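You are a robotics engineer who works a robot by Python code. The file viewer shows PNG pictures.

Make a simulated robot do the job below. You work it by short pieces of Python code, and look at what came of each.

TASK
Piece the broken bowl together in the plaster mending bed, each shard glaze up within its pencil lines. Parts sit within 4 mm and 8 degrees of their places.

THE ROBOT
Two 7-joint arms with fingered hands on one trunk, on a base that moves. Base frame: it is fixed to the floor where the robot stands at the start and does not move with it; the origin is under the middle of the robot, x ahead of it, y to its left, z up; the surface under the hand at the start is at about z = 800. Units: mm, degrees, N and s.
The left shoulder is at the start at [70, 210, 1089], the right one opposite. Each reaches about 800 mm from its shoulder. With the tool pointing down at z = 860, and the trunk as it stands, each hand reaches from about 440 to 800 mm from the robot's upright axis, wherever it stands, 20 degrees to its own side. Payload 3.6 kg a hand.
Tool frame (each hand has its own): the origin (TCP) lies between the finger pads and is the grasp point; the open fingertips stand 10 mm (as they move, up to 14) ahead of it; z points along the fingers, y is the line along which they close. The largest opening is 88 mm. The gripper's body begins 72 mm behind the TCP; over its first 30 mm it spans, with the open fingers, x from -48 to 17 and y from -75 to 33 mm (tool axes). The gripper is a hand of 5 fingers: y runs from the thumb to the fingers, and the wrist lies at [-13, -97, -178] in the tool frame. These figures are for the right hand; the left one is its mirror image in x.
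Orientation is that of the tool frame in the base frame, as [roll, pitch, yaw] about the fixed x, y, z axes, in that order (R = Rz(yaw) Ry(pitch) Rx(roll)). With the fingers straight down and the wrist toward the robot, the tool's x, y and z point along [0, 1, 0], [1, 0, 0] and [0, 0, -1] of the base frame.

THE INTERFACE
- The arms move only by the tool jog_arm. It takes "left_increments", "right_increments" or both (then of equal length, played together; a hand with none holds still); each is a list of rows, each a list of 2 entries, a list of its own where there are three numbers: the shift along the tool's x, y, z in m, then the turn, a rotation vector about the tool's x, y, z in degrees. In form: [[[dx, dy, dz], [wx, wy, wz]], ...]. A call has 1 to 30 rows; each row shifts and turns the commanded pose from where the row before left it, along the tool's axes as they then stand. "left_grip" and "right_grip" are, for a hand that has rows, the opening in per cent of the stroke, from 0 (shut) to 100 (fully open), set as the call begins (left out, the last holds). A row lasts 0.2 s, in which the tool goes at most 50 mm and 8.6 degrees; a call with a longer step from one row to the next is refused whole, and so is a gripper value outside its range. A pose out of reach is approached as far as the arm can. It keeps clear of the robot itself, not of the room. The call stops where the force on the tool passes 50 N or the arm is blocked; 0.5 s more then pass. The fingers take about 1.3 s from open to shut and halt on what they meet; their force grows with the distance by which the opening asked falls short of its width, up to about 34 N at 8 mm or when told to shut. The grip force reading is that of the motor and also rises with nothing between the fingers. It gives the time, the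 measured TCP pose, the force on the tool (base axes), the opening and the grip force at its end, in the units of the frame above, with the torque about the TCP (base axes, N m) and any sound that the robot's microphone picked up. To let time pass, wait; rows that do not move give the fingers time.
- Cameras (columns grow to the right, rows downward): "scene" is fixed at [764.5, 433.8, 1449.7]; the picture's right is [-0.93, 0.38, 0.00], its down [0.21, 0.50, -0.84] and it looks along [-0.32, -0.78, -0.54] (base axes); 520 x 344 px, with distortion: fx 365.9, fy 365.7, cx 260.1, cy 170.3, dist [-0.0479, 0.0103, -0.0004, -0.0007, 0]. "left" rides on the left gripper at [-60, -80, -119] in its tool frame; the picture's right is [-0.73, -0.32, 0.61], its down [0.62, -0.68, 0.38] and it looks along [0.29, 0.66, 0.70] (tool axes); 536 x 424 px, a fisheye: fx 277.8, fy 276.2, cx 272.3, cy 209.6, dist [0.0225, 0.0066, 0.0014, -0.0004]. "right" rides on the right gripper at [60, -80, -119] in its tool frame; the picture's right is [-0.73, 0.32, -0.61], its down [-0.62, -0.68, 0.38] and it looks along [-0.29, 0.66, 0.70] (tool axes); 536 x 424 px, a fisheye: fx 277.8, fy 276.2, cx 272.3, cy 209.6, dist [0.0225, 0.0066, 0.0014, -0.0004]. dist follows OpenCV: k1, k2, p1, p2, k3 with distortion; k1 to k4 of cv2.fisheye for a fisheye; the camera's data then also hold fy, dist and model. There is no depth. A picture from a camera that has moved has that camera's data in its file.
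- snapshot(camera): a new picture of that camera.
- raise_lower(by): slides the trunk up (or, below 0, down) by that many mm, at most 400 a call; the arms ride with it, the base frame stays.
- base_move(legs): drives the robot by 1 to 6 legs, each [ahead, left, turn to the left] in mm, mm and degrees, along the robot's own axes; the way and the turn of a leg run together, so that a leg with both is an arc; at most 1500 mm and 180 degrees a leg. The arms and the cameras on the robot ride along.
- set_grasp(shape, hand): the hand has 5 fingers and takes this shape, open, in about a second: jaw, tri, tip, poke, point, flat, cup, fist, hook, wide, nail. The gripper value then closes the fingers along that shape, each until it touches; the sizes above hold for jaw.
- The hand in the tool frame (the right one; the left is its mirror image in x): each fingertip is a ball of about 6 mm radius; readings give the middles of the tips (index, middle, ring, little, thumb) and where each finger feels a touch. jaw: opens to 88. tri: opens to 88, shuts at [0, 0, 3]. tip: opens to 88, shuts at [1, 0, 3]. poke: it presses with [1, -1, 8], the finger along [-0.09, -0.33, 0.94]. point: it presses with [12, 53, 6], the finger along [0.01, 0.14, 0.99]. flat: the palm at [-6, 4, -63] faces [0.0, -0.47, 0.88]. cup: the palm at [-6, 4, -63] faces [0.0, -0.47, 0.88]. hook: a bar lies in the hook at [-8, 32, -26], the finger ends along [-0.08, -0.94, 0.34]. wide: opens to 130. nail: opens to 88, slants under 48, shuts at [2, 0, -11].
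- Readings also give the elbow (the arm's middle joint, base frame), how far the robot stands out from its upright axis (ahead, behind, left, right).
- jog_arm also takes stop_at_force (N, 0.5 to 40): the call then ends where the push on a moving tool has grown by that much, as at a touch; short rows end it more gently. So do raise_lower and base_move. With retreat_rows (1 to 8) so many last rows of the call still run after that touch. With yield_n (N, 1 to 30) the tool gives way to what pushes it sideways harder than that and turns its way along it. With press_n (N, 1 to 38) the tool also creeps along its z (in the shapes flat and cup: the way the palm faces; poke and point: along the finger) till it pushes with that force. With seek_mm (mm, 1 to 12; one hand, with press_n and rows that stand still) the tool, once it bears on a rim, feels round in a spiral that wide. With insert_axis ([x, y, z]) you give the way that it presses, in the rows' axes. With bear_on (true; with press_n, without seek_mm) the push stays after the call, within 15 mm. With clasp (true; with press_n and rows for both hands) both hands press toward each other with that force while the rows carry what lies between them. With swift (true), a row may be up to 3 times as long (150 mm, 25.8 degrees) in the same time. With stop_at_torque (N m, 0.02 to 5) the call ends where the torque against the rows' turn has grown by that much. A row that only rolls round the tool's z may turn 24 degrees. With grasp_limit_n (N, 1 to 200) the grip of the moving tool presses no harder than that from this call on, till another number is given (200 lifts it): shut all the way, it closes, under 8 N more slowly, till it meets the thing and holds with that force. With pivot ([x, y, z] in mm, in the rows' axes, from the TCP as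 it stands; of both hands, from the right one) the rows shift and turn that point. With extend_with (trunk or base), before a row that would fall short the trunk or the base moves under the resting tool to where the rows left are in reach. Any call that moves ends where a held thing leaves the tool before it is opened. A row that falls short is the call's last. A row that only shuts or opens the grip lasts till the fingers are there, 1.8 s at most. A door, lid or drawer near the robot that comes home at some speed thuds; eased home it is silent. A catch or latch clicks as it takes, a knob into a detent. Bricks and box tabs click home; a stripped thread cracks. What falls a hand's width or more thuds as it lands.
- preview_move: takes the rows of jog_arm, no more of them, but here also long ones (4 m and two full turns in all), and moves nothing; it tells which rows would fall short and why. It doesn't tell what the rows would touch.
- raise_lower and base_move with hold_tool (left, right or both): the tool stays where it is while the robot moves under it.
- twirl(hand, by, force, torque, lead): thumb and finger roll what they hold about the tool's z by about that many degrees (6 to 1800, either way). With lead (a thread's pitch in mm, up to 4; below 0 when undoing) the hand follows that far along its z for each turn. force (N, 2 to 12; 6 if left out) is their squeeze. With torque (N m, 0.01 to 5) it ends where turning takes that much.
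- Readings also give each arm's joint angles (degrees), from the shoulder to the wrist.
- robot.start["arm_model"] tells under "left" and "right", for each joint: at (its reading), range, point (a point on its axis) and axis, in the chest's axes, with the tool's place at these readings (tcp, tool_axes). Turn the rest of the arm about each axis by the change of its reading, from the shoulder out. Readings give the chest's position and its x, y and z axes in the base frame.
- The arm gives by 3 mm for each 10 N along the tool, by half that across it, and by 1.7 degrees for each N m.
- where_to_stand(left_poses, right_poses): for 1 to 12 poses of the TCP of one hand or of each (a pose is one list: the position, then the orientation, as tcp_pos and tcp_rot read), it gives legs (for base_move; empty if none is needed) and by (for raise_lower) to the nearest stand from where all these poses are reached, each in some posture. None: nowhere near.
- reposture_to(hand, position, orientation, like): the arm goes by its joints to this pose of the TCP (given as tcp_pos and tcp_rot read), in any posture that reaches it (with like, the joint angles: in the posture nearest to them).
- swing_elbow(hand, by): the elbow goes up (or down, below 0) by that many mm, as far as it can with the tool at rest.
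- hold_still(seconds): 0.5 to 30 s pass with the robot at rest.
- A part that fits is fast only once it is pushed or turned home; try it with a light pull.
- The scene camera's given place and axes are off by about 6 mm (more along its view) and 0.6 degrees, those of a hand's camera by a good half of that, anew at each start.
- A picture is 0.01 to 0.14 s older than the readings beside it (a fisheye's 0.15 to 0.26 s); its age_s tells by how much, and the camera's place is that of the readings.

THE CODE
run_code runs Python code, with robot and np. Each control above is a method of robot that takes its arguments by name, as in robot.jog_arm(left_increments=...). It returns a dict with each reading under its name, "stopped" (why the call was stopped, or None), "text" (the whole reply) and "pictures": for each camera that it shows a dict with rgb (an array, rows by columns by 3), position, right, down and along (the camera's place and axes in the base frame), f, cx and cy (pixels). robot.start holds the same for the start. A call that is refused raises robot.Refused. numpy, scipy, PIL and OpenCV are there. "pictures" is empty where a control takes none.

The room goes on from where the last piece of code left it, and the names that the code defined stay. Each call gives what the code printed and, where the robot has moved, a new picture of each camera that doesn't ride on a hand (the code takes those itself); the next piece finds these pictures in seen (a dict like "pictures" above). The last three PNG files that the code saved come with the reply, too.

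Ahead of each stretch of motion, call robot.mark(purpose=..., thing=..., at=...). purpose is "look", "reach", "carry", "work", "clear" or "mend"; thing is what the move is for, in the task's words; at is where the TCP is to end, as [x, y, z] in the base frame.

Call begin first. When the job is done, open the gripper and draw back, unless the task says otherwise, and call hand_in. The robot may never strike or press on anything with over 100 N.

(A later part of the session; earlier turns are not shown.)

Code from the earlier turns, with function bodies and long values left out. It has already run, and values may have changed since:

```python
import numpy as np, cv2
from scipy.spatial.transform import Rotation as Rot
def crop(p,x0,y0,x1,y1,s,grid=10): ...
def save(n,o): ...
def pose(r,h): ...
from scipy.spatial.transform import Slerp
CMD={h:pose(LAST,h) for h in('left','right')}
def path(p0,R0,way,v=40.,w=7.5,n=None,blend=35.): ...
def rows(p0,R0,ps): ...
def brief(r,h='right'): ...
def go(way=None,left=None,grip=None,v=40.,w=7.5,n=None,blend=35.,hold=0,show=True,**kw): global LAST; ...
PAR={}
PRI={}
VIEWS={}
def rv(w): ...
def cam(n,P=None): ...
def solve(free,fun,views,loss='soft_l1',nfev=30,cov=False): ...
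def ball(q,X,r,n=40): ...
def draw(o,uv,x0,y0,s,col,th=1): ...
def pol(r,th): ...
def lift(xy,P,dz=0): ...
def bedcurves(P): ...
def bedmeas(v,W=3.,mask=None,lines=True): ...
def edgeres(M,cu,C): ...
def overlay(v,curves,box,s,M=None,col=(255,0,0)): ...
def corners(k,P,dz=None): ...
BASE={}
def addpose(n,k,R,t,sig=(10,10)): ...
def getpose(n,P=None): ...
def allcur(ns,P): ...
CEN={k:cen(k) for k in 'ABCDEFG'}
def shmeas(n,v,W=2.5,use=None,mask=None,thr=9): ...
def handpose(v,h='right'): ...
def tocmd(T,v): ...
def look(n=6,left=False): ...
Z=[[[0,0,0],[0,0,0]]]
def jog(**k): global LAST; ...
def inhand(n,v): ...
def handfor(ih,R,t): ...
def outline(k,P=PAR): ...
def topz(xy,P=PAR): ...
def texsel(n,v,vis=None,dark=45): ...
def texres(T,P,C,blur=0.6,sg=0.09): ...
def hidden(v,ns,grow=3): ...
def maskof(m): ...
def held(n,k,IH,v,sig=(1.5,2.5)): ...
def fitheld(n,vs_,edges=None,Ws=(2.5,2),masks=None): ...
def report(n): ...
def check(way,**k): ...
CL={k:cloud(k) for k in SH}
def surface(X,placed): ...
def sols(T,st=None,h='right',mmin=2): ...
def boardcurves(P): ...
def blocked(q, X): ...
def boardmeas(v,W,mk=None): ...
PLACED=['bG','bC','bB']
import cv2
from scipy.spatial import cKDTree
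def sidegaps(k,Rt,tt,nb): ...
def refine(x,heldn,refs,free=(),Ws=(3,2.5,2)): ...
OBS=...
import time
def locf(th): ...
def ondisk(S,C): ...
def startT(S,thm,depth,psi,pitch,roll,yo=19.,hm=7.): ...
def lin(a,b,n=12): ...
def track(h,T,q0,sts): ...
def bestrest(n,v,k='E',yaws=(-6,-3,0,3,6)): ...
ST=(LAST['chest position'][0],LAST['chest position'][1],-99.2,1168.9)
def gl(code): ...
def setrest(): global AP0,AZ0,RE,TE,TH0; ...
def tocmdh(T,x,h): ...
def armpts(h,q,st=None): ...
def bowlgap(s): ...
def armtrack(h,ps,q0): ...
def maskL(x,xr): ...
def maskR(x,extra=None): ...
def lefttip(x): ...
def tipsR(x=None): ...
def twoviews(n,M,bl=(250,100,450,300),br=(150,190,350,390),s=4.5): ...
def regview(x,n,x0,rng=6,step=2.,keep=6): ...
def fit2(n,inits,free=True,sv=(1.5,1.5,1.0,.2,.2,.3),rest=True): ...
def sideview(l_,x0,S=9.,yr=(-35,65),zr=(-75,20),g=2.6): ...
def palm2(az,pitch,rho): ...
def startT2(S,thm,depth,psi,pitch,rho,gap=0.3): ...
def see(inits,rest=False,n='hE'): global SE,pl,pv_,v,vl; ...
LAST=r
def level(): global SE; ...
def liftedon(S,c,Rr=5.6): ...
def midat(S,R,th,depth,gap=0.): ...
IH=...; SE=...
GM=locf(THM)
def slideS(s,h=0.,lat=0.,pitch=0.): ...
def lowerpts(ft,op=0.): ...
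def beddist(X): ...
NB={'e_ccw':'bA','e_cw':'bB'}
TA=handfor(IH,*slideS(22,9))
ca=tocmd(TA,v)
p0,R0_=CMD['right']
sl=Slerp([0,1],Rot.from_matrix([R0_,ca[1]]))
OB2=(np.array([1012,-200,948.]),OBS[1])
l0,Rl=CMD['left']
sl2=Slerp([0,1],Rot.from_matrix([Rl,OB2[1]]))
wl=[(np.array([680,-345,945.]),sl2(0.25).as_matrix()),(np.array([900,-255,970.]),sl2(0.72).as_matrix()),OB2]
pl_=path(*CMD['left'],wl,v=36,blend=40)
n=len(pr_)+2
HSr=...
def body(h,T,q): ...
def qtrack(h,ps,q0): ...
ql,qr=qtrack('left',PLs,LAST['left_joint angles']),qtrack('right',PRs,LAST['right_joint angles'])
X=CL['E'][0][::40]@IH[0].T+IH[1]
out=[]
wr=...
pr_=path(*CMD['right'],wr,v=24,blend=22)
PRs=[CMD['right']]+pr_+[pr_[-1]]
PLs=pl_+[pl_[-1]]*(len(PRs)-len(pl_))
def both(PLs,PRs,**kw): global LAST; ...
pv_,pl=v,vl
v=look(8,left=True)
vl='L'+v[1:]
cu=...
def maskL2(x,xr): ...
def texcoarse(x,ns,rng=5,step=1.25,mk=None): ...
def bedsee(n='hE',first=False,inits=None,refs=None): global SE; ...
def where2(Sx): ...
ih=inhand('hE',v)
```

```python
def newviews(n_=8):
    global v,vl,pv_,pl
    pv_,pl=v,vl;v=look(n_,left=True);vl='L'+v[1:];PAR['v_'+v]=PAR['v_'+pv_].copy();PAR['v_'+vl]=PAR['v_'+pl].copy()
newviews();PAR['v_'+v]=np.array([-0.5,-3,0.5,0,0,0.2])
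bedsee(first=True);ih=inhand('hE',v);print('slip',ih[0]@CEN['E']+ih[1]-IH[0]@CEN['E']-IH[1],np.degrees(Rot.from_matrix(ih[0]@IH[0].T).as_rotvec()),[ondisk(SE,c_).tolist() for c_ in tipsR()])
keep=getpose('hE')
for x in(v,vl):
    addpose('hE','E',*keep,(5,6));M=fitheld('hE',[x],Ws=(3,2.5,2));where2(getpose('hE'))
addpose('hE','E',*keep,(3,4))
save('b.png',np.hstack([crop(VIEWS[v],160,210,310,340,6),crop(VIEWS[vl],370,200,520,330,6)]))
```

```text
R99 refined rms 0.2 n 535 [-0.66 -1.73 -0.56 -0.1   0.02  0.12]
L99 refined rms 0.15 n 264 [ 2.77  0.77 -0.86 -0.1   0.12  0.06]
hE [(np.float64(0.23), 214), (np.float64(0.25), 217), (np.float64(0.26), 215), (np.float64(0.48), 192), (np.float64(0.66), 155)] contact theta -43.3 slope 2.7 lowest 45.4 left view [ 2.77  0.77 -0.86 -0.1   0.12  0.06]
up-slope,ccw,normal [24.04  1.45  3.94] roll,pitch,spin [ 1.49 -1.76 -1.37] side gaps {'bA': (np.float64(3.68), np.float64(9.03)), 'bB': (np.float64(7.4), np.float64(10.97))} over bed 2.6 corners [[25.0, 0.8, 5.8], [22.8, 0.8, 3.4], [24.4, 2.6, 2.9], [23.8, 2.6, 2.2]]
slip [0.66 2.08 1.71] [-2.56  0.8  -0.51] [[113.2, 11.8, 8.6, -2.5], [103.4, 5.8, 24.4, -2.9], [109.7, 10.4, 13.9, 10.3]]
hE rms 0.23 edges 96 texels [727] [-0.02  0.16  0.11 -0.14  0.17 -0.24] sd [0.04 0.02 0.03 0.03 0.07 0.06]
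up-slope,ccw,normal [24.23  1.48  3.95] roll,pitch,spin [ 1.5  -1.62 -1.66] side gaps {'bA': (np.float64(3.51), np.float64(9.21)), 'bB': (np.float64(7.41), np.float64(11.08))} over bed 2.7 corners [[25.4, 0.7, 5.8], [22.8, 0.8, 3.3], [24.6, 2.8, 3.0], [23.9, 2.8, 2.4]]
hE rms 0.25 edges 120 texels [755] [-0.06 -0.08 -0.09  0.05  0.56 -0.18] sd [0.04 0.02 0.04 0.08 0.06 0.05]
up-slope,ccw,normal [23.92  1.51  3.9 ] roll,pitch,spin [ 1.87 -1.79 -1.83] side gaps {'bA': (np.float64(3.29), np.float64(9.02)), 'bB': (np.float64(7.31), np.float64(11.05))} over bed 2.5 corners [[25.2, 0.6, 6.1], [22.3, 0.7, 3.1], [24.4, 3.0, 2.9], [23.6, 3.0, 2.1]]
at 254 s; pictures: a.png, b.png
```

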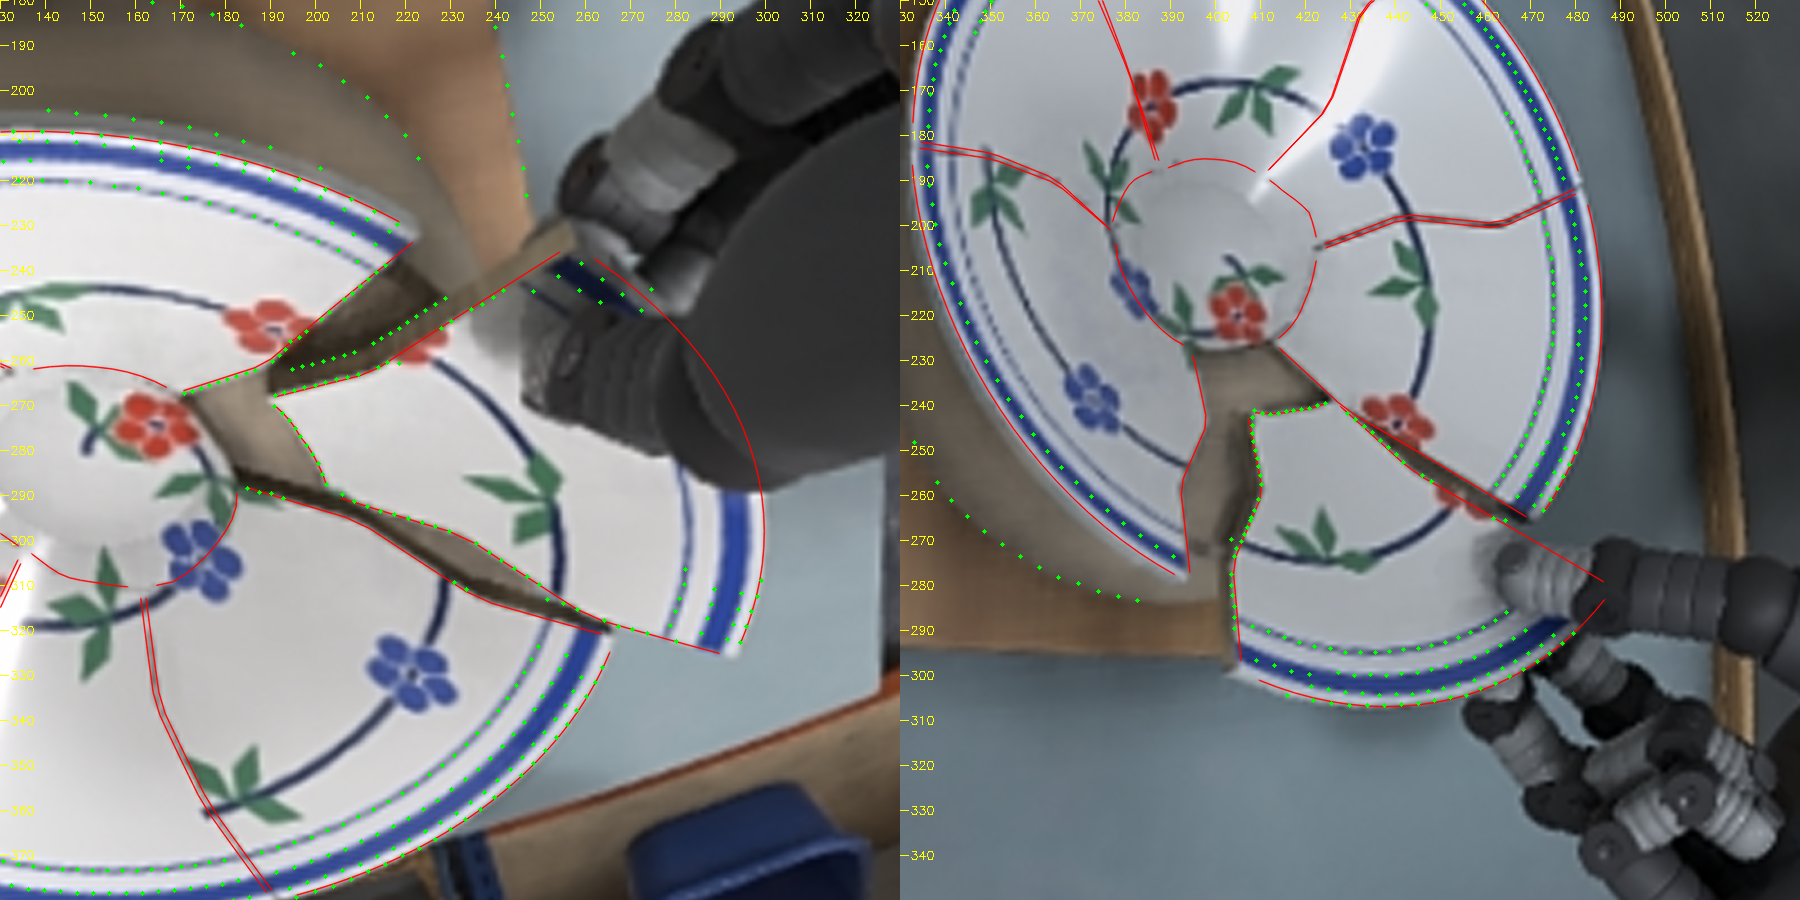

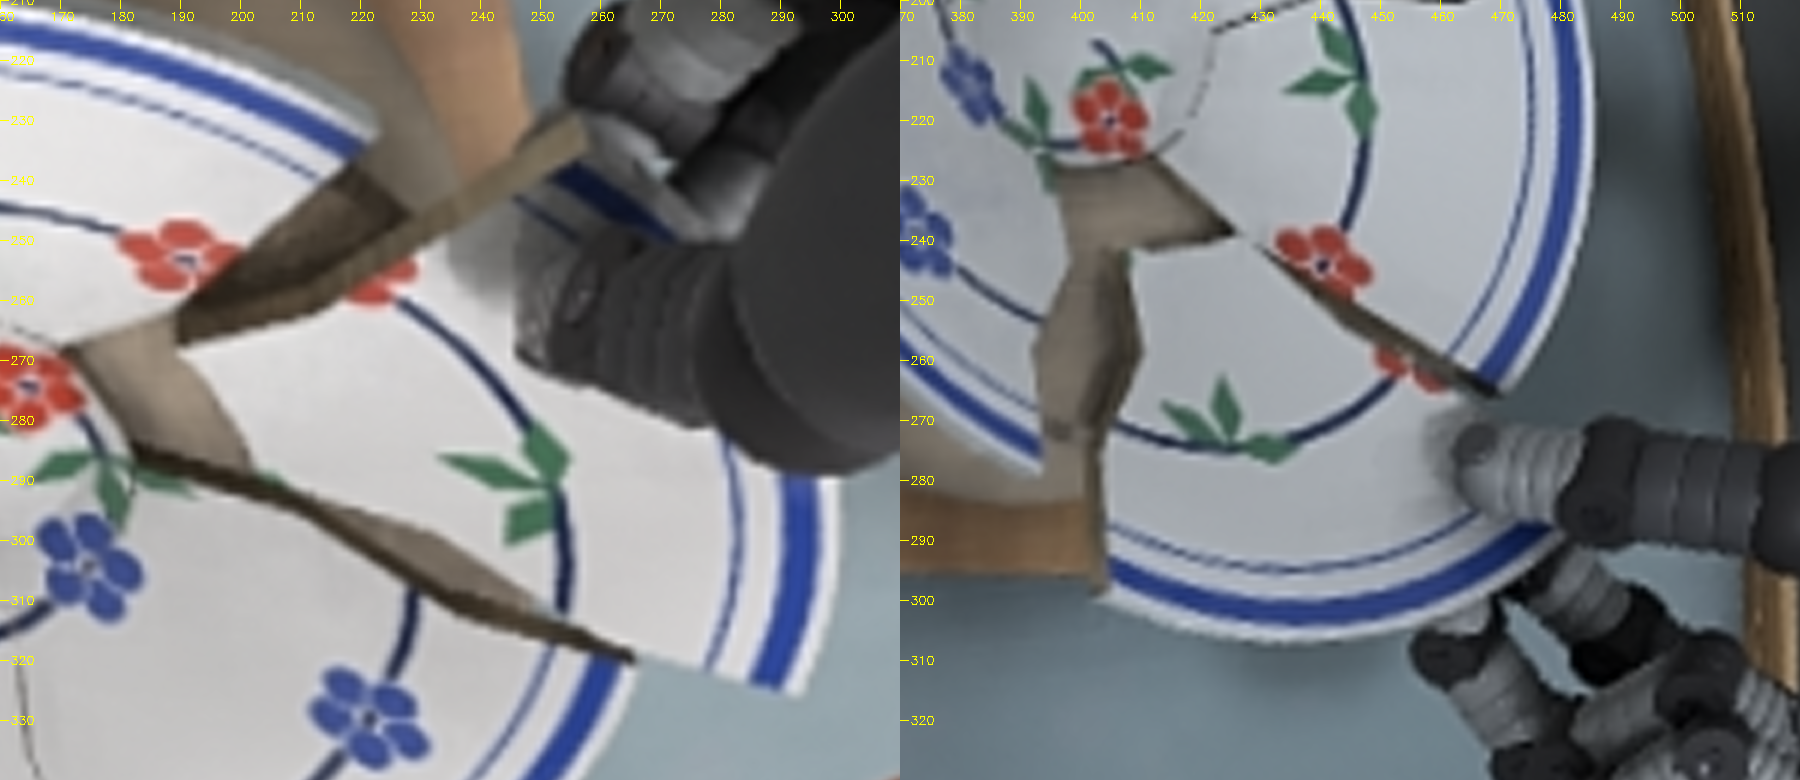

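```python
IH=inhand('hE',v);TB=handfor(IH,*slideS(9,1.2,-0.3,0.5));TM=handfor(IH,*slideS(19,3,-0.3,0.5))
robot.mark(purpose='carry',thing='last wall shard, with leaves',at=[float(a) for a in TB[0]])
way=[tocmd(TM,v),tocmd(TB,v)];print([(w[0]-CMD['right'][0]).round(1) for w in way])
if check(way,v=3.5,blend=4):
    r=go(way,v=3.5,blend=4,hold=2,stop_at_force=3)
    newviews();bedsee();print([ondisk(SE,c_).tolist() for c_ in tipsR()]);a=handpose(v);L=lowerpts(LAST['right_fingertips']);print('fingers to bed',(beddist(L[:,:3]@a[1].T+a[0])-L[:,3]).round(1))
```

```text
[array([ 1. , -2.3, -4. ]), array([  0.7, -10.8, -11. ])]
every row is in reach
right meas-cmd [-3.7  0.6  1.1] [0.24 0.02 0.43]
t 255.6 stopped None {'right_tcp_pos': [835.0, -177.3, 887.9], 'right_tcp_rot': [-127.1, 15.7, -152.0], 'right_contact_force': [0.3, 0.1, 0.1], 'right_mean force': [-0.68, 0.14, -0.71], 'right_wrist_torque': [0.01, -0.01, 0.0], 'right_gripper_width': 3.9, 'right_finger_force': 10.0, 'right_shape': 'tri', 'right_fingertips': [[7.5, 7.8, 3.3], [-7.7, 10.5, 1.8], [-20.8, -3.9, -54.9], [-30.7, -4.5, -58.4], [0.4, -3.9, 2.2]], 'right_touch': [[7.0, 4.1, 3.0], [-8.1, 5.4, 1.8], None, None, [-0.4, 0.2, 2.0]], 'right_joint angles': [82.1, 5.1, -99.3, 98.1, -105.5, 59.8, 61.5], 'right_elbow': [475.9, -64.0, 1119.1], "right joints allow a turn about the tool's z of": [160.0, -90.0], 'chest position': [744.0, 268.5, 1165.9]}
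R100 refined rms 0.21 n 515 [-2.12 -1.44 -0.76 -0.07 -0.13  0.02]
L100 refined rms 0.16 n 269 [ 0.85 -0.49 -0.5  -0.07  0.08 -0.06]
hE [(np.float64(0.25), 202), (np.float64(0.26), 203), (np.float64(0.26), 203), (np.float64(0.26), 202), (np.float64(0.32), 207)] contact theta -55.1 slope 1.1 lowest 37.8 left view [ 0.85 -0.49 -0.5  -0.07  0.08 -0.06]
up-slope,ccw,normal [11.09  0.08  2.36] roll,pitch,spin [ 0.47 -0.87 -0.48] side gaps {'bA': (np.float64(1.7), np.float64(3.45)), 'bB': (np.float64(2.28), np.float64(3.09))} over bed 2.1 corners [[11.4, -0.1, 3.1], [10.6, -0.1, 2.3], [11.2, 0.5, 1.8], [11.0, 0.5, 1.6]]
[[113.0, 12.6, 8.7, -3.0], [103.2, 6.4, 24.5, -3.4], [109.5, 11.0, 13.9, 9.8]]
fingers to bed [ 5.6  4.8  6.9 15.6 11.9 12.5 15.2 19.6]
at 256 s; pictures: scene, a.png
```

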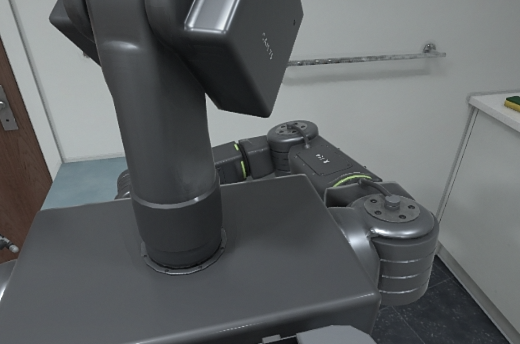

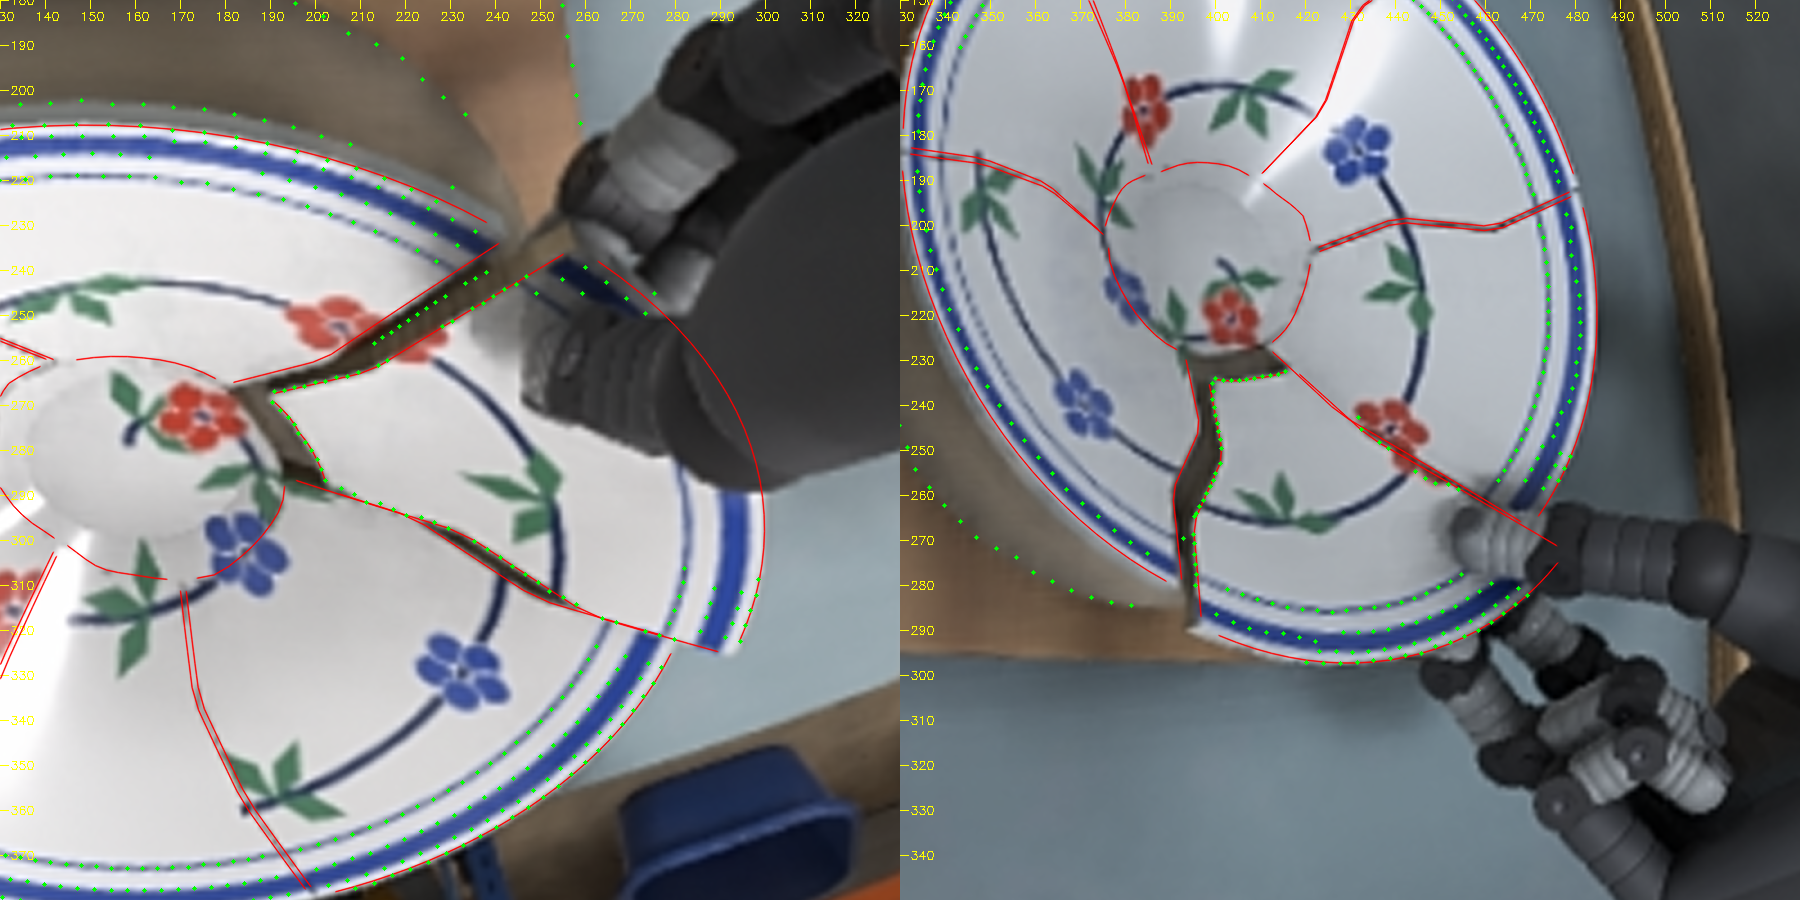

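```python
p0,R0_=CMD['right'];r=go([(p0-3.2*GM[:,0]-1.7*GM[:,2]-0.3*GM[:,1],R0_)],n=3,hold=1,stop_at_force=2.5)
newviews();bedsee();a=handpose(v);L=lowerpts(LAST['right_fingertips']);print('fingers to bed',(beddist(L[:,:3]@a[1].T+a[0])-L[:,3]).round(1))
R,t=SE;dd=GM.T@(R@CEN['E']+t-PAR['bed']-CEN['E'])
if dd[0]<10 and dd[2]<2 and abs(dd[1])<1.5:
    robot.mark(purpose='clear',thing='last wall shard, with leaves',at=[float(a_) for a_ in CMD['right'][0]])
    jog(right_increments=Z*3,right_grip=27)
    newviews();addpose('bE','E',*slideS(4),(4,6));bedsee('bE',inits=[slideS(s) for s in(1,3,5,7,9)])
```

```text
right meas-cmd [-6.2  2.1  0.5] [0.24 0.02 0.43]
t 256.6 stopped None {'right_tcp_pos': [832.7, -177.7, 884.2], 'right_tcp_rot': [-127.1, 15.7, -152.0], 'right_contact_force': [-0.5, 0.2, 1.1], 'right_wrist_torque': [0.04, -0.02, 0.0], 'right_gripper_width': 3.9, 'right_finger_force': 9.4, 'right_shape': 'tri', 'right_fingertips': [[7.5, 7.8, 3.3], [-7.7, 10.5, 1.8], [-20.8, -3.9, -54.9], [-30.7, -4.5, -58.4], [0.4, -3.9, 2.2]], 'right_touch': [[6.3, 3.7, 2.9], [-7.5, 5.6, 2.4], None, None, [-0.1, 0.2, 2.3]], 'right_joint angles': [81.6, 5.0, -99.6, 97.6, -105.8, 59.4, 61.3], 'right_elbow': [476.5, -65.2, 1114.7], "right joints allow a turn about the tool's z of": [160.0, -90.0], 'chest position': [744.1, 268.5, 1165.9]}
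R101 refined rms 0.21 n 514 [-2.4  -1.13 -0.58 -0.09 -0.17  0.11]
L101 refined rms 0.15 n 268 [ 0.76 -0.52 -0.5  -0.08  0.07 -0.07]
hE [(np.float64(0.25), 196), (np.float64(0.27), 198), (np.float64(0.27), 192), (np.float64(0.28), 198), (np.float64(0.29), 187)] contact theta -44.7 slope 0.6 lowest 34.7 left view [ 0.76 -0.52 -0.5  -0.08  0.07 -0.07]
up-slope,ccw,normal [8.47 0.52 0.04] roll,pitch,spin [ 0.14 -0.41 -0.61] side gaps {'bA': (np.float64(0.84), np.float64(2.62)), 'bB': (np.float64(2.26), np.float64(3.14))} over bed -10.7 corners [[8.9, 0.3, 0.3], [7.9, 0.3, 0.1], [8.6, 1.0, -0.3], [8.3, 1.0, -0.3]]
fingers to bed [ 2.6  1.   3.1 14.1  9.1  8.8 11.5 18.6]
t 258.6 stopped None {'right_tcp_pos': [833.0, -177.6, 884.3], 'right_tcp_rot': [-127.1, 15.7, -152.0], 'right_contact_force': [0.2, 0.7, -0.9], 'right_mean force': [0.13, 0.01, -0.02], 'right_wrist_torque': [0.0, -0.02, -0.01], 'right_gripper_width': 23.5, 'right_finger_force': 0.0, 'right_shape': 'tri', 'right_fingertips': [[7.0, 18.5, 4.3], [-7.7, 17.9, 3.3], [-20.8, -5.6, -46.8], [-29.8, -5.4, -51.9], [0.4, -17.8, 2.0]], 'right_joint angles': [81.6, 4.9, -99.5, 97.6, -105.8, 59.4, 61.3], 'right_elbow': [476.5, -65.2, 1114.7], "right joints allow a turn about the tool's z of": [160.0, -90.0], 'chest position': [744.0, 268.6, 1165.9]}
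R102 refined rms 0.21 n 520 [-1.78 -1.35 -0.83 -0.11 -0.11  0.16]
L102 refined rms 0.16 n 254 [ 0.74 -0.54 -0.46 -0.1   0.03 -0.07]
bE [(np.float64(0.29), 172), (np.float64(0.29), 172), (np.float64(0.3), 173), (np.float64(0.3), 170), (np.float64(0.84), 120)] contact theta -137.2 slope 0.8 lowest 31.4 left view [ 0.74 -0.54 -0.46 -0.1   0.03 -0.07]
up-slope,ccw,normal [ 2.54 -0.12 -0.1 ] roll,pitch,spin [-0.33 -0.59  0.58] side gaps {'bA': (np.float64(-0.82), np.float64(0.01)), 'bB': (np.float64(0.08), np.float64(0.24))} over bed -16.7 corners [[2.0, 0.1, -0.2], [3.0, 0.1, 0.4], [2.4, -0.6, -0.6], [2.7, -0.6, -0.5]]
at 259 s; pictures: scene, a.png
```

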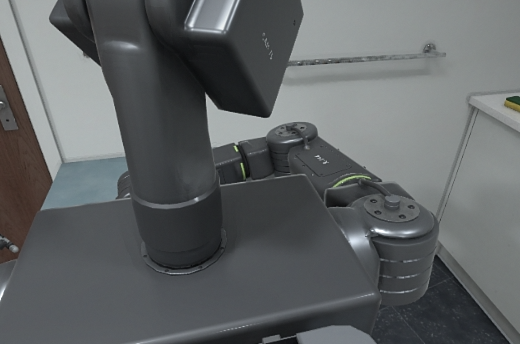

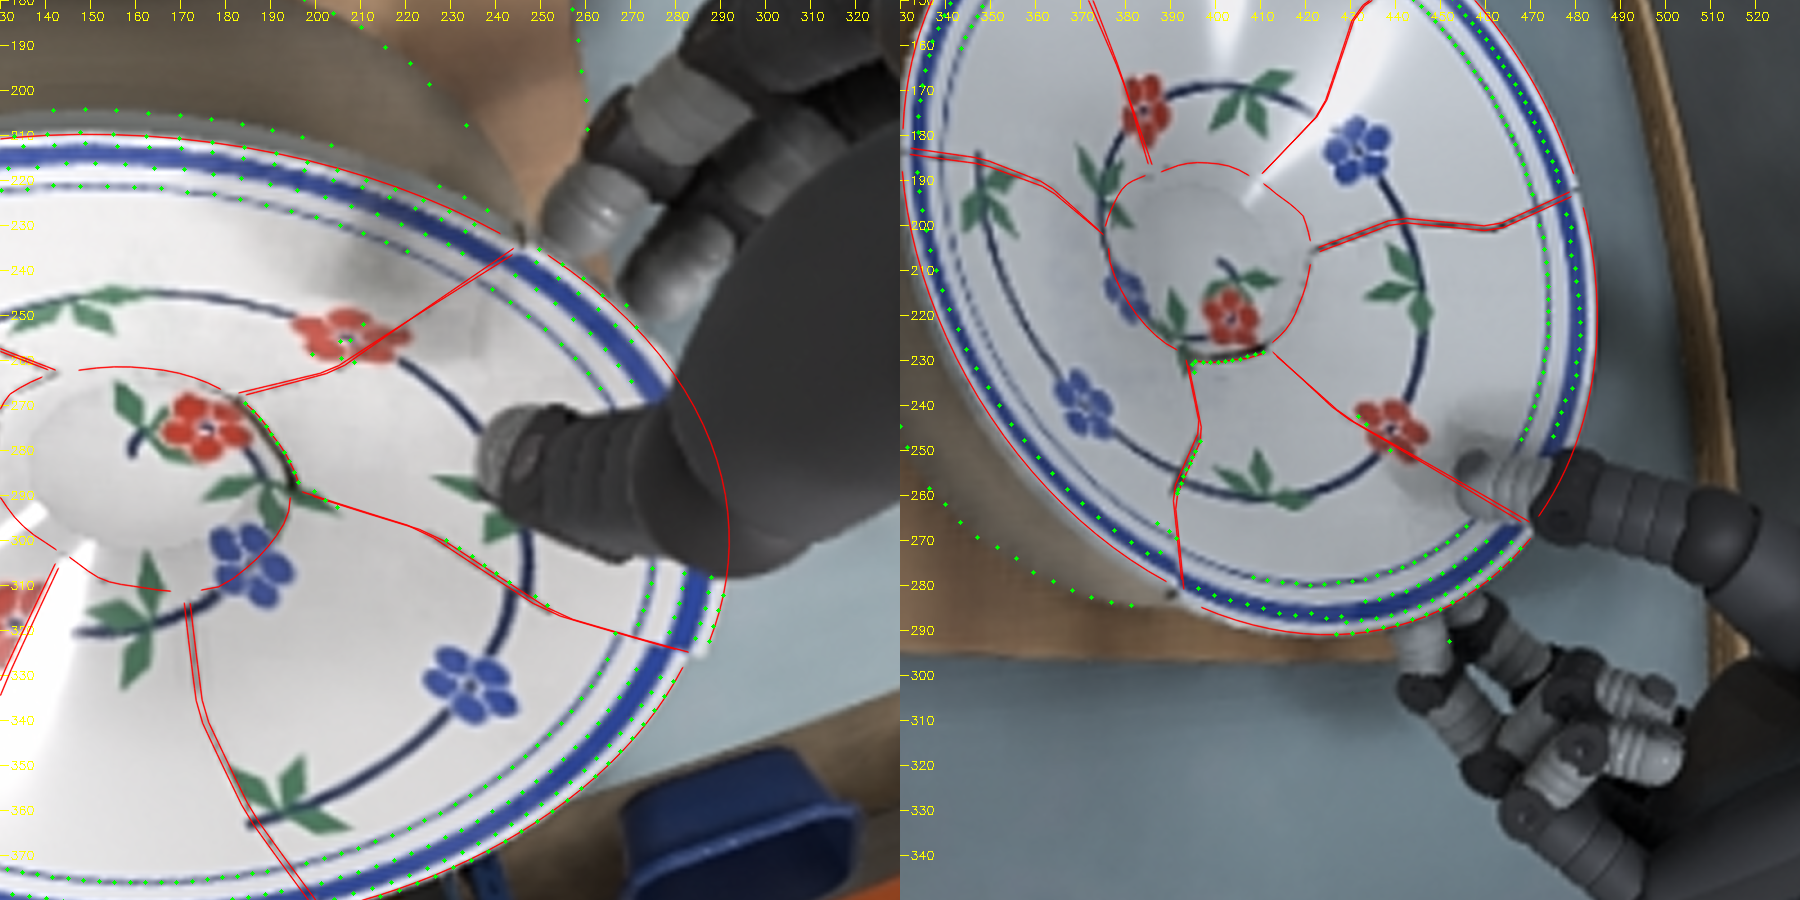

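```python
if 'bE' not in PLACED:PLACED.append('bE')
def survey(views=None,Ws=(2.5,2)):
    "joint fit of all seated shards and both views against the bed and board"
    views=views or [v,vl]
    for n in PLACED:addpose(n,BASE[n][0],*getpose(n),(3,4))
    for W in Ws:
        M=[];T_=[]
        for x in views:
            mb=maskof(hidden(x,PLACED));hm=VIEWS[x]['hm']
            def mkb(k,X,uv,x=x,mb=mb,hm=hm):
                i=np.clip(np.round(uv).astype(int),0,[535,423]);ok=~hm[i[:,1],i[:,0]]
                if k=='bot':ok&=~blocked(cam(x),X+np.r_[(X[:,:2]-PAR['bed'][:2]).T*0.06,[np.zeros(len(X))]].T)
                return ok&mb(k,X,uv)
            M+=bedmeas(x,W,mkb)+boardmeas(x,W,mkb)+sum([shmeas(n,x,W,use=('e_rim','thin','bin','bout','band')) for n in PLACED[1:]],[]);T_+=[texsel(n,x) for n in PLACED]
        cb={**bedcurves(PAR),**boardcurves(PAR)}
        e,sd=solve(PLACED+['v_'+x for x in views],lambda P,C:np.r_[edgeres(M,{**cb,**allcur(PLACED[1:],P)},C),texres(T_,P,C,sg=0.15)],views,nfev=6,cov=True)
    print('rms',round(e,2),[PAR['v_'+x].round(2) for x in views])
    for n in PLACED:
        k=BASE[n][0];R,t=getpose(n);X=(topz(outline(k)) if k=='G' else corners(k,PAR));print('worst point',round(float(np.linalg.norm(X@R.T+t-PAR['bed']-X,axis=1).max()),1),'turn',round(float(np.degrees(Rot.from_matrix(R).magnitude())),1),end='  ');report(n)
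    return M
BEFORE={n:getpose(n) for n in PLACED}
for n in PLACED:report(n)
t0=time.time();M=survey();print(time.time()-t0)
order=['bF','bC','bD','bA','bE','bB']
for a_,b_ in zip(order,order[1:]+order[:1]):print(a_,sidegaps(a_[1],*getpose(a_),{'e_cw':b_}))
save('a.png',np.hstack([crop(VIEWS[v],30,190,310,400,3.4),crop(VIEWS[vl],315,105,505,300,714/195)]))
```

```text
bG offset [ 0.56 -0.01 -0.99] turn [ 0.26 -0.06  0.35]
bC |d| 1.0 up-slope,ccw,normal [-0.94  0.28  0.26] roll,pitch,spin [0.2  0.02 0.14]
bB |d| 1.0 up-slope,ccw,normal [-0.03  0.95 -0.13] roll,pitch,spin [ 0.76 -0.79  0.01]
bF |d| 0.6 up-slope,ccw,normal [-0.53 -0.35 -0.13] roll,pitch,spin [-0.93 -2.21 -0.59]
bD |d| 0.8 up-slope,ccw,normal [-0.44 -0.56 -0.36] roll,pitch,spin [-0.54 -0.38 -0.35]
bA |d| 1.9 up-slope,ccw,normal [-0.08 -1.85 -0.13] roll,pitch,spin [-0.29 -0.4  -0.64]
bE |d| 2.5 up-slope,ccw,normal [ 2.54 -0.12 -0.09] roll,pitch,spin [-0.33 -0.59  0.58]
rms 0.18 [array([-1.66, -1.41, -0.49, -0.06, -0.08,  0.15]), array([ 0.87, -0.48,  0.07, -0.1 ,  0.  , -0.07])]
worst point 0.8 turn 0.5  bG offset [ 0.53  0.04 -0.21] turn [ 0.31 -0.07  0.35]
worst point 1.2 turn 0.4  bC |d| 0.9 up-slope,ccw,normal [-0.8   0.11  0.47] roll,pitch,spin [ 0.3  -0.04  0.18]
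worst point 1.1 turn 0.7  bB |d| 0.9 up-slope,ccw,normal [0.21 0.84 0.11] roll,pitch,spin [ 0.48 -0.49  0.27]
worst point 1.9 turn 1.6  bF |d| 0.6 up-slope,ccw,normal [-0.5  -0.3   0.06] roll,pitch,spin [-0.71 -1.02 -0.98]
worst point 1.1 turn 0.6  bD |d| 0.7 up-slope,ccw,normal [-0.32 -0.59  0.14] roll,pitch,spin [-0.34 -0.39 -0.34]
worst point 2.2 turn 1.0  bA |d| 1.9 up-slope,ccw,normal [-0.08 -1.87  0.06] roll,pitch,spin [-0.81 -0.28 -0.58]
worst point 3.1 turn 1.0  bE |d| 2.7 up-slope,ccw,normal [ 2.62 -0.42  0.06] roll,pitch,spin [-0.55 -0.43  0.64]
22.04810070991516
bF {'bC': (np.float64(-1.71), np.float64(-0.94))}
bC {'bD': (np.float64(-0.04), np.float64(0.32))}
bD {'bA': (np.float64(1.05), np.float64(1.15))}
bA {'bE': (np.float64(-0.66), np.float64(0.12))}
bE {'bB': (np.float64(-0.1), np.float64(0.06))}
bB {'bF': (np.float64(0.64), np.float64(1.2))}
at 259 s; pictures: a.png
```

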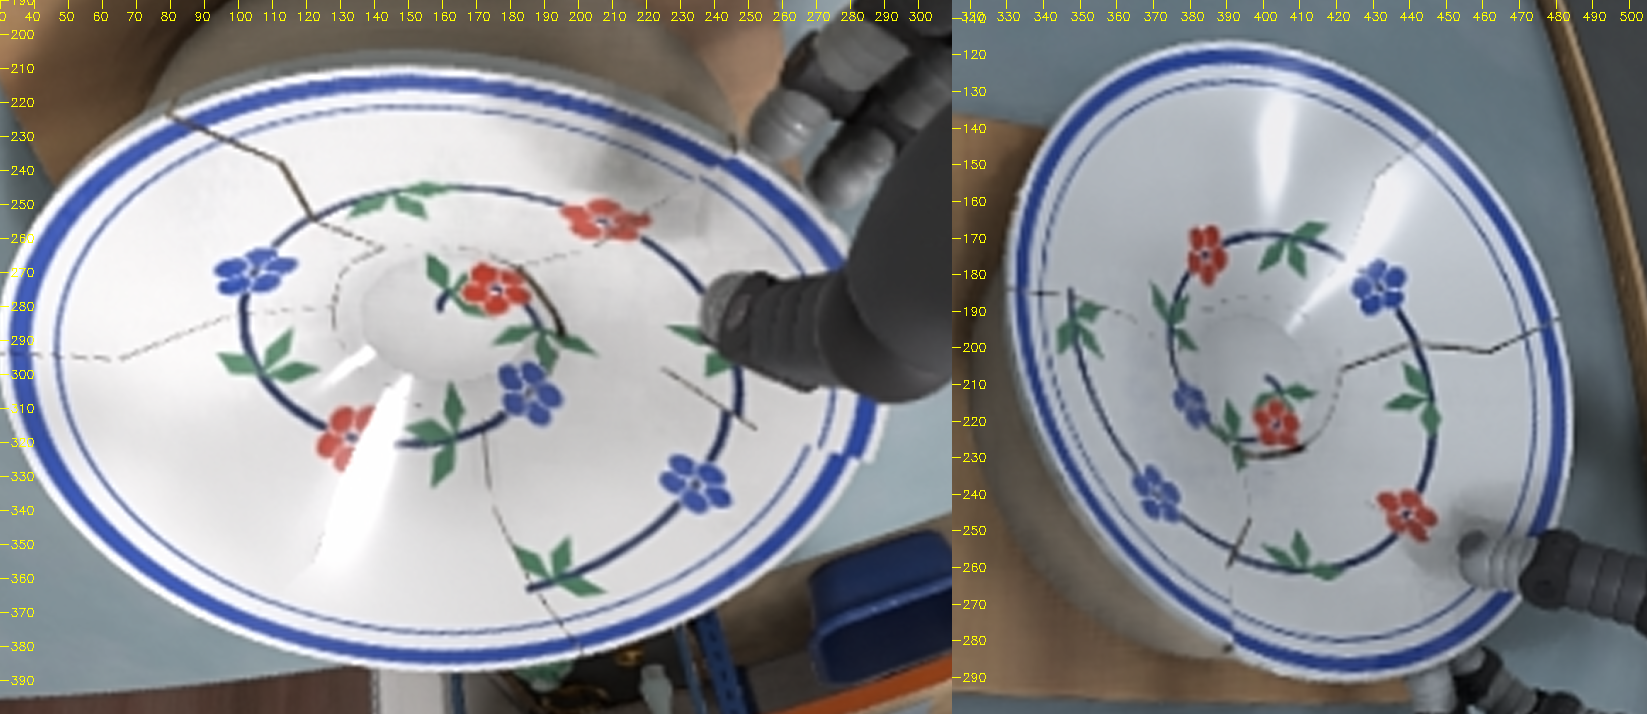

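```python
SE=getpose('bE');G9=locf(90.);ridge=SE[0]@lift(pol(np.array([89.7]),[90.]),PAR,PAR['bowl'][1])[0]+SE[1]
th0=tipsR()[2];goal=ridge+9.5*G9[:,0]+0.8*G9[:,2];d=goal-th0;print('thumb now',((th0-ridge)@G9).round(1),'move',d.round(1))
p0,R0_=CMD['right'];m1=th0+d*0.45;m1=m1+G9[:,0]*(11-(m1-ridge)@G9[:,0])+G9[:,2]*(10-(m1-ridge)@G9[:,2]);m2=goal+2*G9[:,0]+3*G9[:,2]
way=[(p0+m1-th0,R0_),(p0+m2-th0,R0_),(p0+d,R0_)];ps=path(*CMD['right'],way,v=7,blend=7);a=handpose(v);KW=cKDTree(np.vstack([CL[n[1]][0][::3]@getpose(n)[0].T+getpose(n)[1] for n in('bA','bB','bE')]))
L=np.vstack([lowerpts(LAST['right_fingertips']),[[0.4,-17.8,2,6],[0,-24,-13,9]]])
print([(round((KW.query(L[:,:3]@a[1].T+a[0]+p-p0)[0]-L[:,3]).min(),1),round((beddist(L[:,:3]@a[1].T+a[0]+p-p0)-L[:,3]).min(),1)) for p,R in ps])
robot.mark(purpose='reach',thing='last wall shard, with leaves',at=[float(a_) for a_ in p0+d])
if check(way,v=7,blend=7):
    r=go(way,v=7,blend=7,hold=1);newviews();bedsee('bE',inits=[SE],refs=PLACED[1:-1]);print('thumb from ridge (slope,ccw,normal)',((tipsR()[2]-ridge)@G9).round(1))
    o=crop(VIEWS[vl],370,230,490,330,7);q=cam(vl);draw(o,np.vstack([ball(q,tipsR()[2],6)]*2),370,230,7,(0,255,255));save('b.png',o)
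```

```text
thumb now [-13.5  23.1  21.2] move [23.1 30.2 -5.2]
[(np.float64(5.3), np.float64(7.3)), (np.float64(8.3), np.float64(11.7)), (np.float64(8.7), np.float64(16.7)), (np.float64(7.7), np.float64(21.8)), (np.float64(8.0), np.float64(26.1)), (np.float64(7.8), np.float64(27.3)), (np.float64(6.2), np.float64(26.0)), (np.float64(4.8), np.float64(24.6)), (np.float64(3.5), np.float64(23.2))]
every row is in reach
right meas-cmd [-3.6  2.4  2.4] [0.24 0.02 0.43]
t 260.8 stopped None {'right_tcp_pos': [858.5, -147.1, 880.9], 'right_tcp_rot': [-127.1, 15.7, -152.0], 'right_contact_force': [-0.1, 0.6, -0.6], 'right_wrist_torque': [-0.02, 0.01, 0.02], 'right_gripper_width': 23.5, 'right_finger_force': 0.1, 'right_shape': 'tri', 'right_fingertips': [[7.0, 18.5, 4.3], [-7.7, 17.9, 3.3], [-20.8, -5.6, -46.8], [-29.8, -5.4, -51.9], [0.4, -17.8, 2.0]], 'right_joint angles': [80.7, 1.4, -100.3, 100.2, -109.8, 60.6, 68.4], 'right_elbow': [496.4, -62.1, 1110.7], "right joints allow a turn about the tool's z of": [160.0, -70.0], 'chest position': [744.1, 268.7, 1165.9]}
R103 refined rms 0.17 n 420 [-2.36 -0.66  0.3  -0.15 -0.2   0.08]
L103 refined rms 0.13 n 276 [ 0.87 -0.49  0.06 -0.09 -0.01 -0.05]
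bE [(np.float64(0.28), 219)] contact theta -132.6 slope 0.7 lowest 31.5 left view [ 0.87 -0.49  0.06 -0.09 -0.01 -0.05]
up-slope,ccw,normal [ 2.5  -0.44 -0.01] roll,pitch,spin [-0.32 -0.52  0.33] side gaps {'bA': (np.float64(-0.44), np.float64(0.14)), 'bB': (np.float64(-0.15), np.float64(0.05))} over bed -16.7 corners [[2.2, -0.3, -0.1], [2.7, -0.3, 0.4], [2.4, -0.7, -0.5], [2.6, -0.7, -0.4]]
thumb from ridge (slope,ccw,normal) [10.1  0.2  2.8]
at 261 s; pictures: scene, a.png, b.png
```

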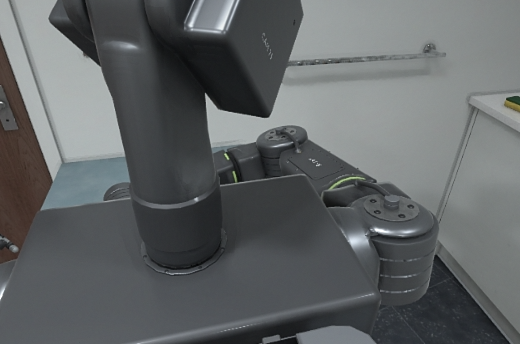

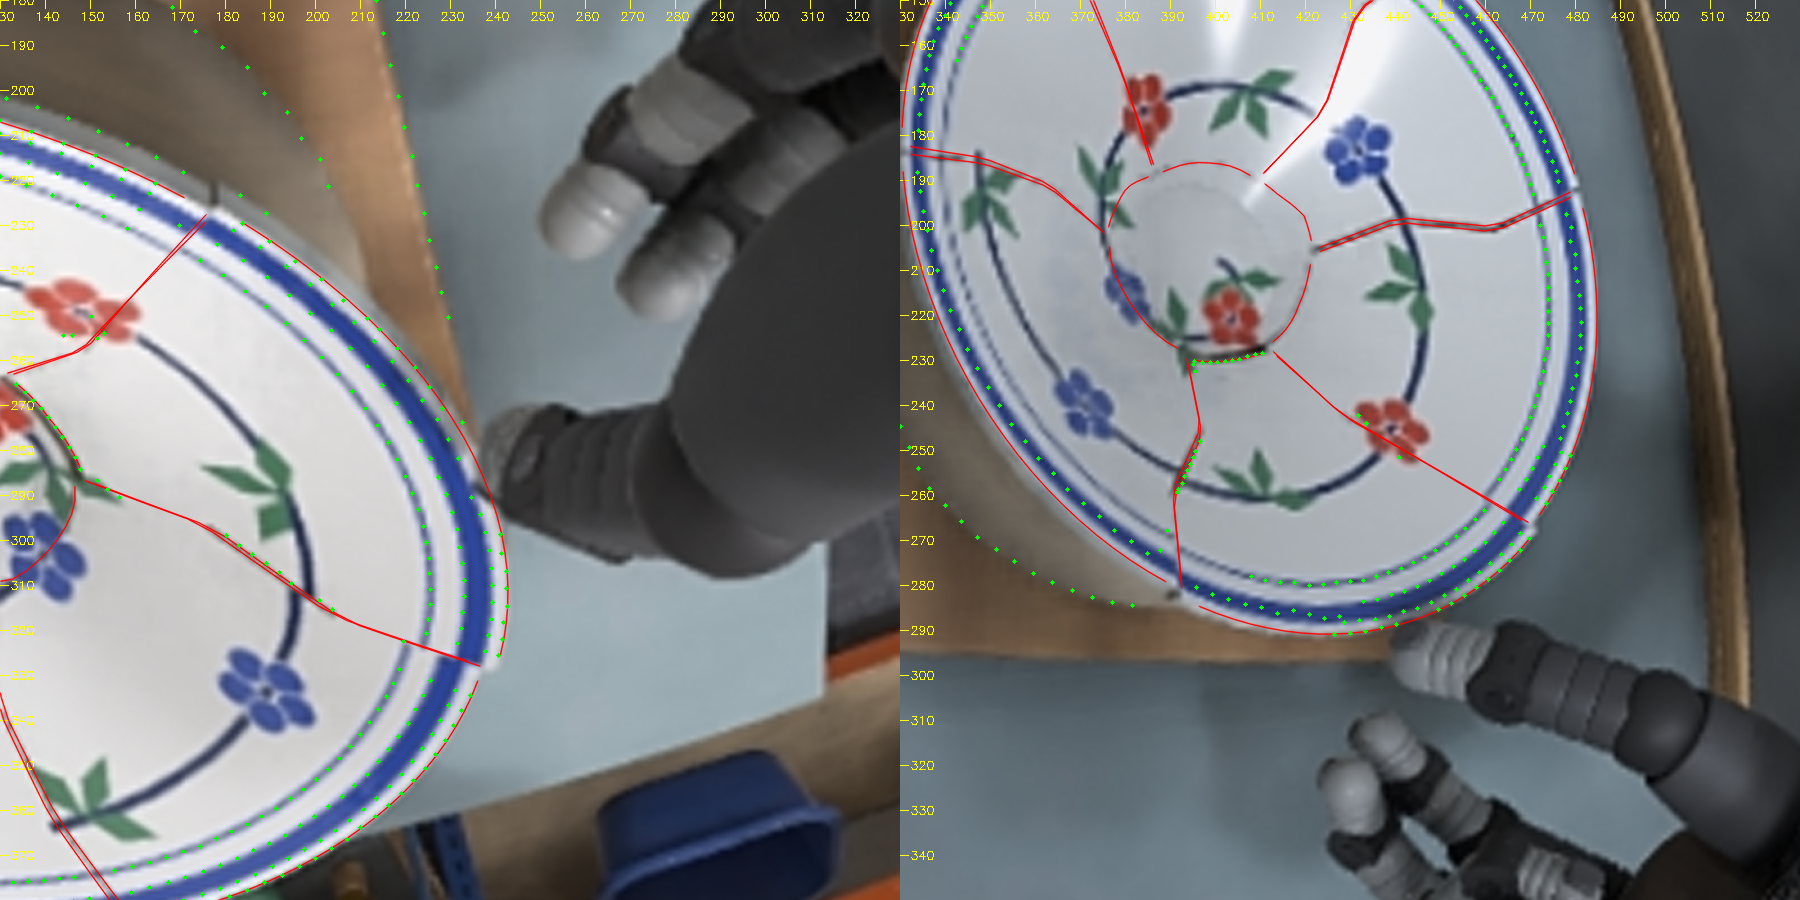

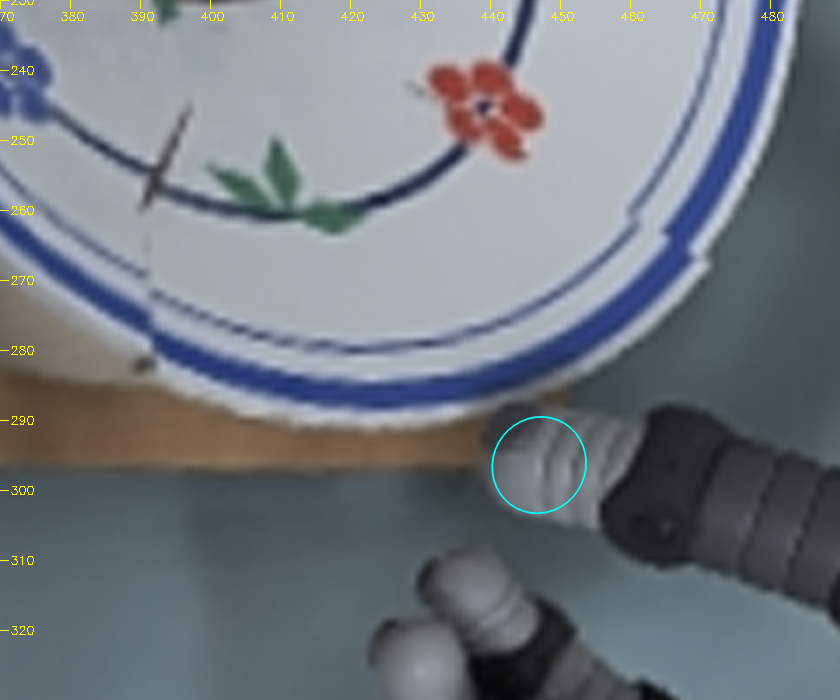

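```python
th0=tipsR()[2];p0,R0_=CMD['right'];way=[(p0+ridge+7.5*G9[:,0]+0.7*G9[:,2]-th0,R0_),(p0+ridge+2.8*G9[:,0]+0.7*G9[:,2]-th0,R0_)]
robot.mark(purpose='work',thing='last wall shard, with leaves',at=[float(a_) for a_ in way[-1][0]])
r=go(way,v=1.6,blend=1,hold=2,stop_at_force=3)
newviews();bedsee('bE',inits=[SE,slideS(0.5)],refs=['bC','bF','bD']);print('thumb from ridge (slope,ccw,normal)',((tipsR()[2]-ridge)@G9).round(1))
M=survey();save('b.png',np.hstack([crop(VIEWS[v],0,170,280,400,3.1),crop(VIEWS[vl],315,105,505,310,713/205)[:713]]) if False else crop(VIEWS[vl],315,105,505,310,4.5))
```

```text
right meas-cmd [-4.4  2.2  2.6] [0.03 0.02 0.37]
t 262.9 stopped None {'right_tcp_pos': [857.9, -152.5, 875.5], 'right_tcp_rot': [-126.9, 15.6, -152.0], 'right_contact_force': [-0.5, 1.9, 0.5], 'right_mean force': [-0.63, 1.24, 1.11], 'right_wrist_torque': [-0.03, -0.01, 0.01], 'right_gripper_width': 24.0, 'right_finger_force': 0.2, 'right_shape': 'tri', 'right_fingertips': [[7.0, 18.5, 4.3], [-7.7, 17.9, 3.3], [-20.8, -5.6, -46.8], [-29.8, -5.4, -51.9], [0.4, -17.8, 2.0]], 'right_touch': [None, None, None, None, [2.9, -18.5, 8.2]], 'right_joint angles': [80.2, 1.2, -100.5, 98.7, -109.7, 60.1, 67.2], 'right_elbow': [496.4, -66.3, 1110.3], "right joints allow a turn about the tool's z of": [160.0, -80.0], 'chest position': [743.2, 268.9, 1165.8]}
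R104 refined rms 0.15 n 208 [-1.25 -1.38 -0.56 -0.18  0.08  0.15]
L104 refined rms 0.13 n 196 [ 0.87 -0.44  0.1  -0.1  -0.   -0.08]
bE [(np.float64(0.3), 188), (np.float64(0.31), 192)] contact theta -177.6 slope 0.2 lowest 30.5 left view [ 0.87 -0.44  0.1  -0.1  -0.   -0.08]
up-slope,ccw,normal [-0.04  0.02  0.01] roll,pitch,spin [-0.13 -0.01  0.13] side gaps {'bA': (np.float64(-2.01), np.float64(-1.57)), 'bB': (np.float64(-0.62), np.float64(-0.51))} over bed -18.5 corners [[-0.2, 0.1, -0.1], [0.1, 0.1, 0.1], [-0.1, -0.1, -0.0], [-0.0, -0.1, 0.0]]
thumb from ridge (slope,ccw,normal) [ 4.  -0.1  0.1]
rms 0.19 [array([-1.07, -1.38, -0.52, -0.16,  0.08,  0.14]), array([ 0.83, -0.32,  0.1 , -0.1 , -0.01, -0.08])]
worst point 0.6 turn 0.5  bG offset [0.5  0.14 0.08] turn [ 0.35 -0.07  0.29]
worst point 1.4 turn 0.5  bC |d| 1.0 up-slope,ccw,normal [-0.88 -0.04  0.52] roll,pitch,spin [ 0.45 -0.25  0.1 ]
worst point 0.9 turn 0.5  bB |d| 0.7 up-slope,ccw,normal [0.2  0.61 0.1 ] roll,pitch,spin [ 0.31 -0.24  0.37]
worst point 1.9 turn 1.5  bF |d| 0.6 up-slope,ccw,normal [-0.52 -0.05  0.28] roll,pitch,spin [-0.83 -0.79 -0.89]
worst point 1.3 turn 0.6  bD |d| 0.9 up-slope,ccw,normal [-0.47 -0.63  0.38] roll,pitch,spin [-0.34 -0.39 -0.26]
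worst point 2.1 turn 1.0  bA |d| 1.5 up-slope,ccw,normal [-0.2  -1.48  0.14] roll,pitch,spin [-0.42 -0.33 -0.85]
worst point 0.5 turn 0.4  bE |d| 0.3 up-slope,ccw,normal [ 0.1  -0.23 -0.08] roll,pitch,spin [-0.17 -0.41  0.07]
at 263 s; pictures: scene, a.png, b.png
```

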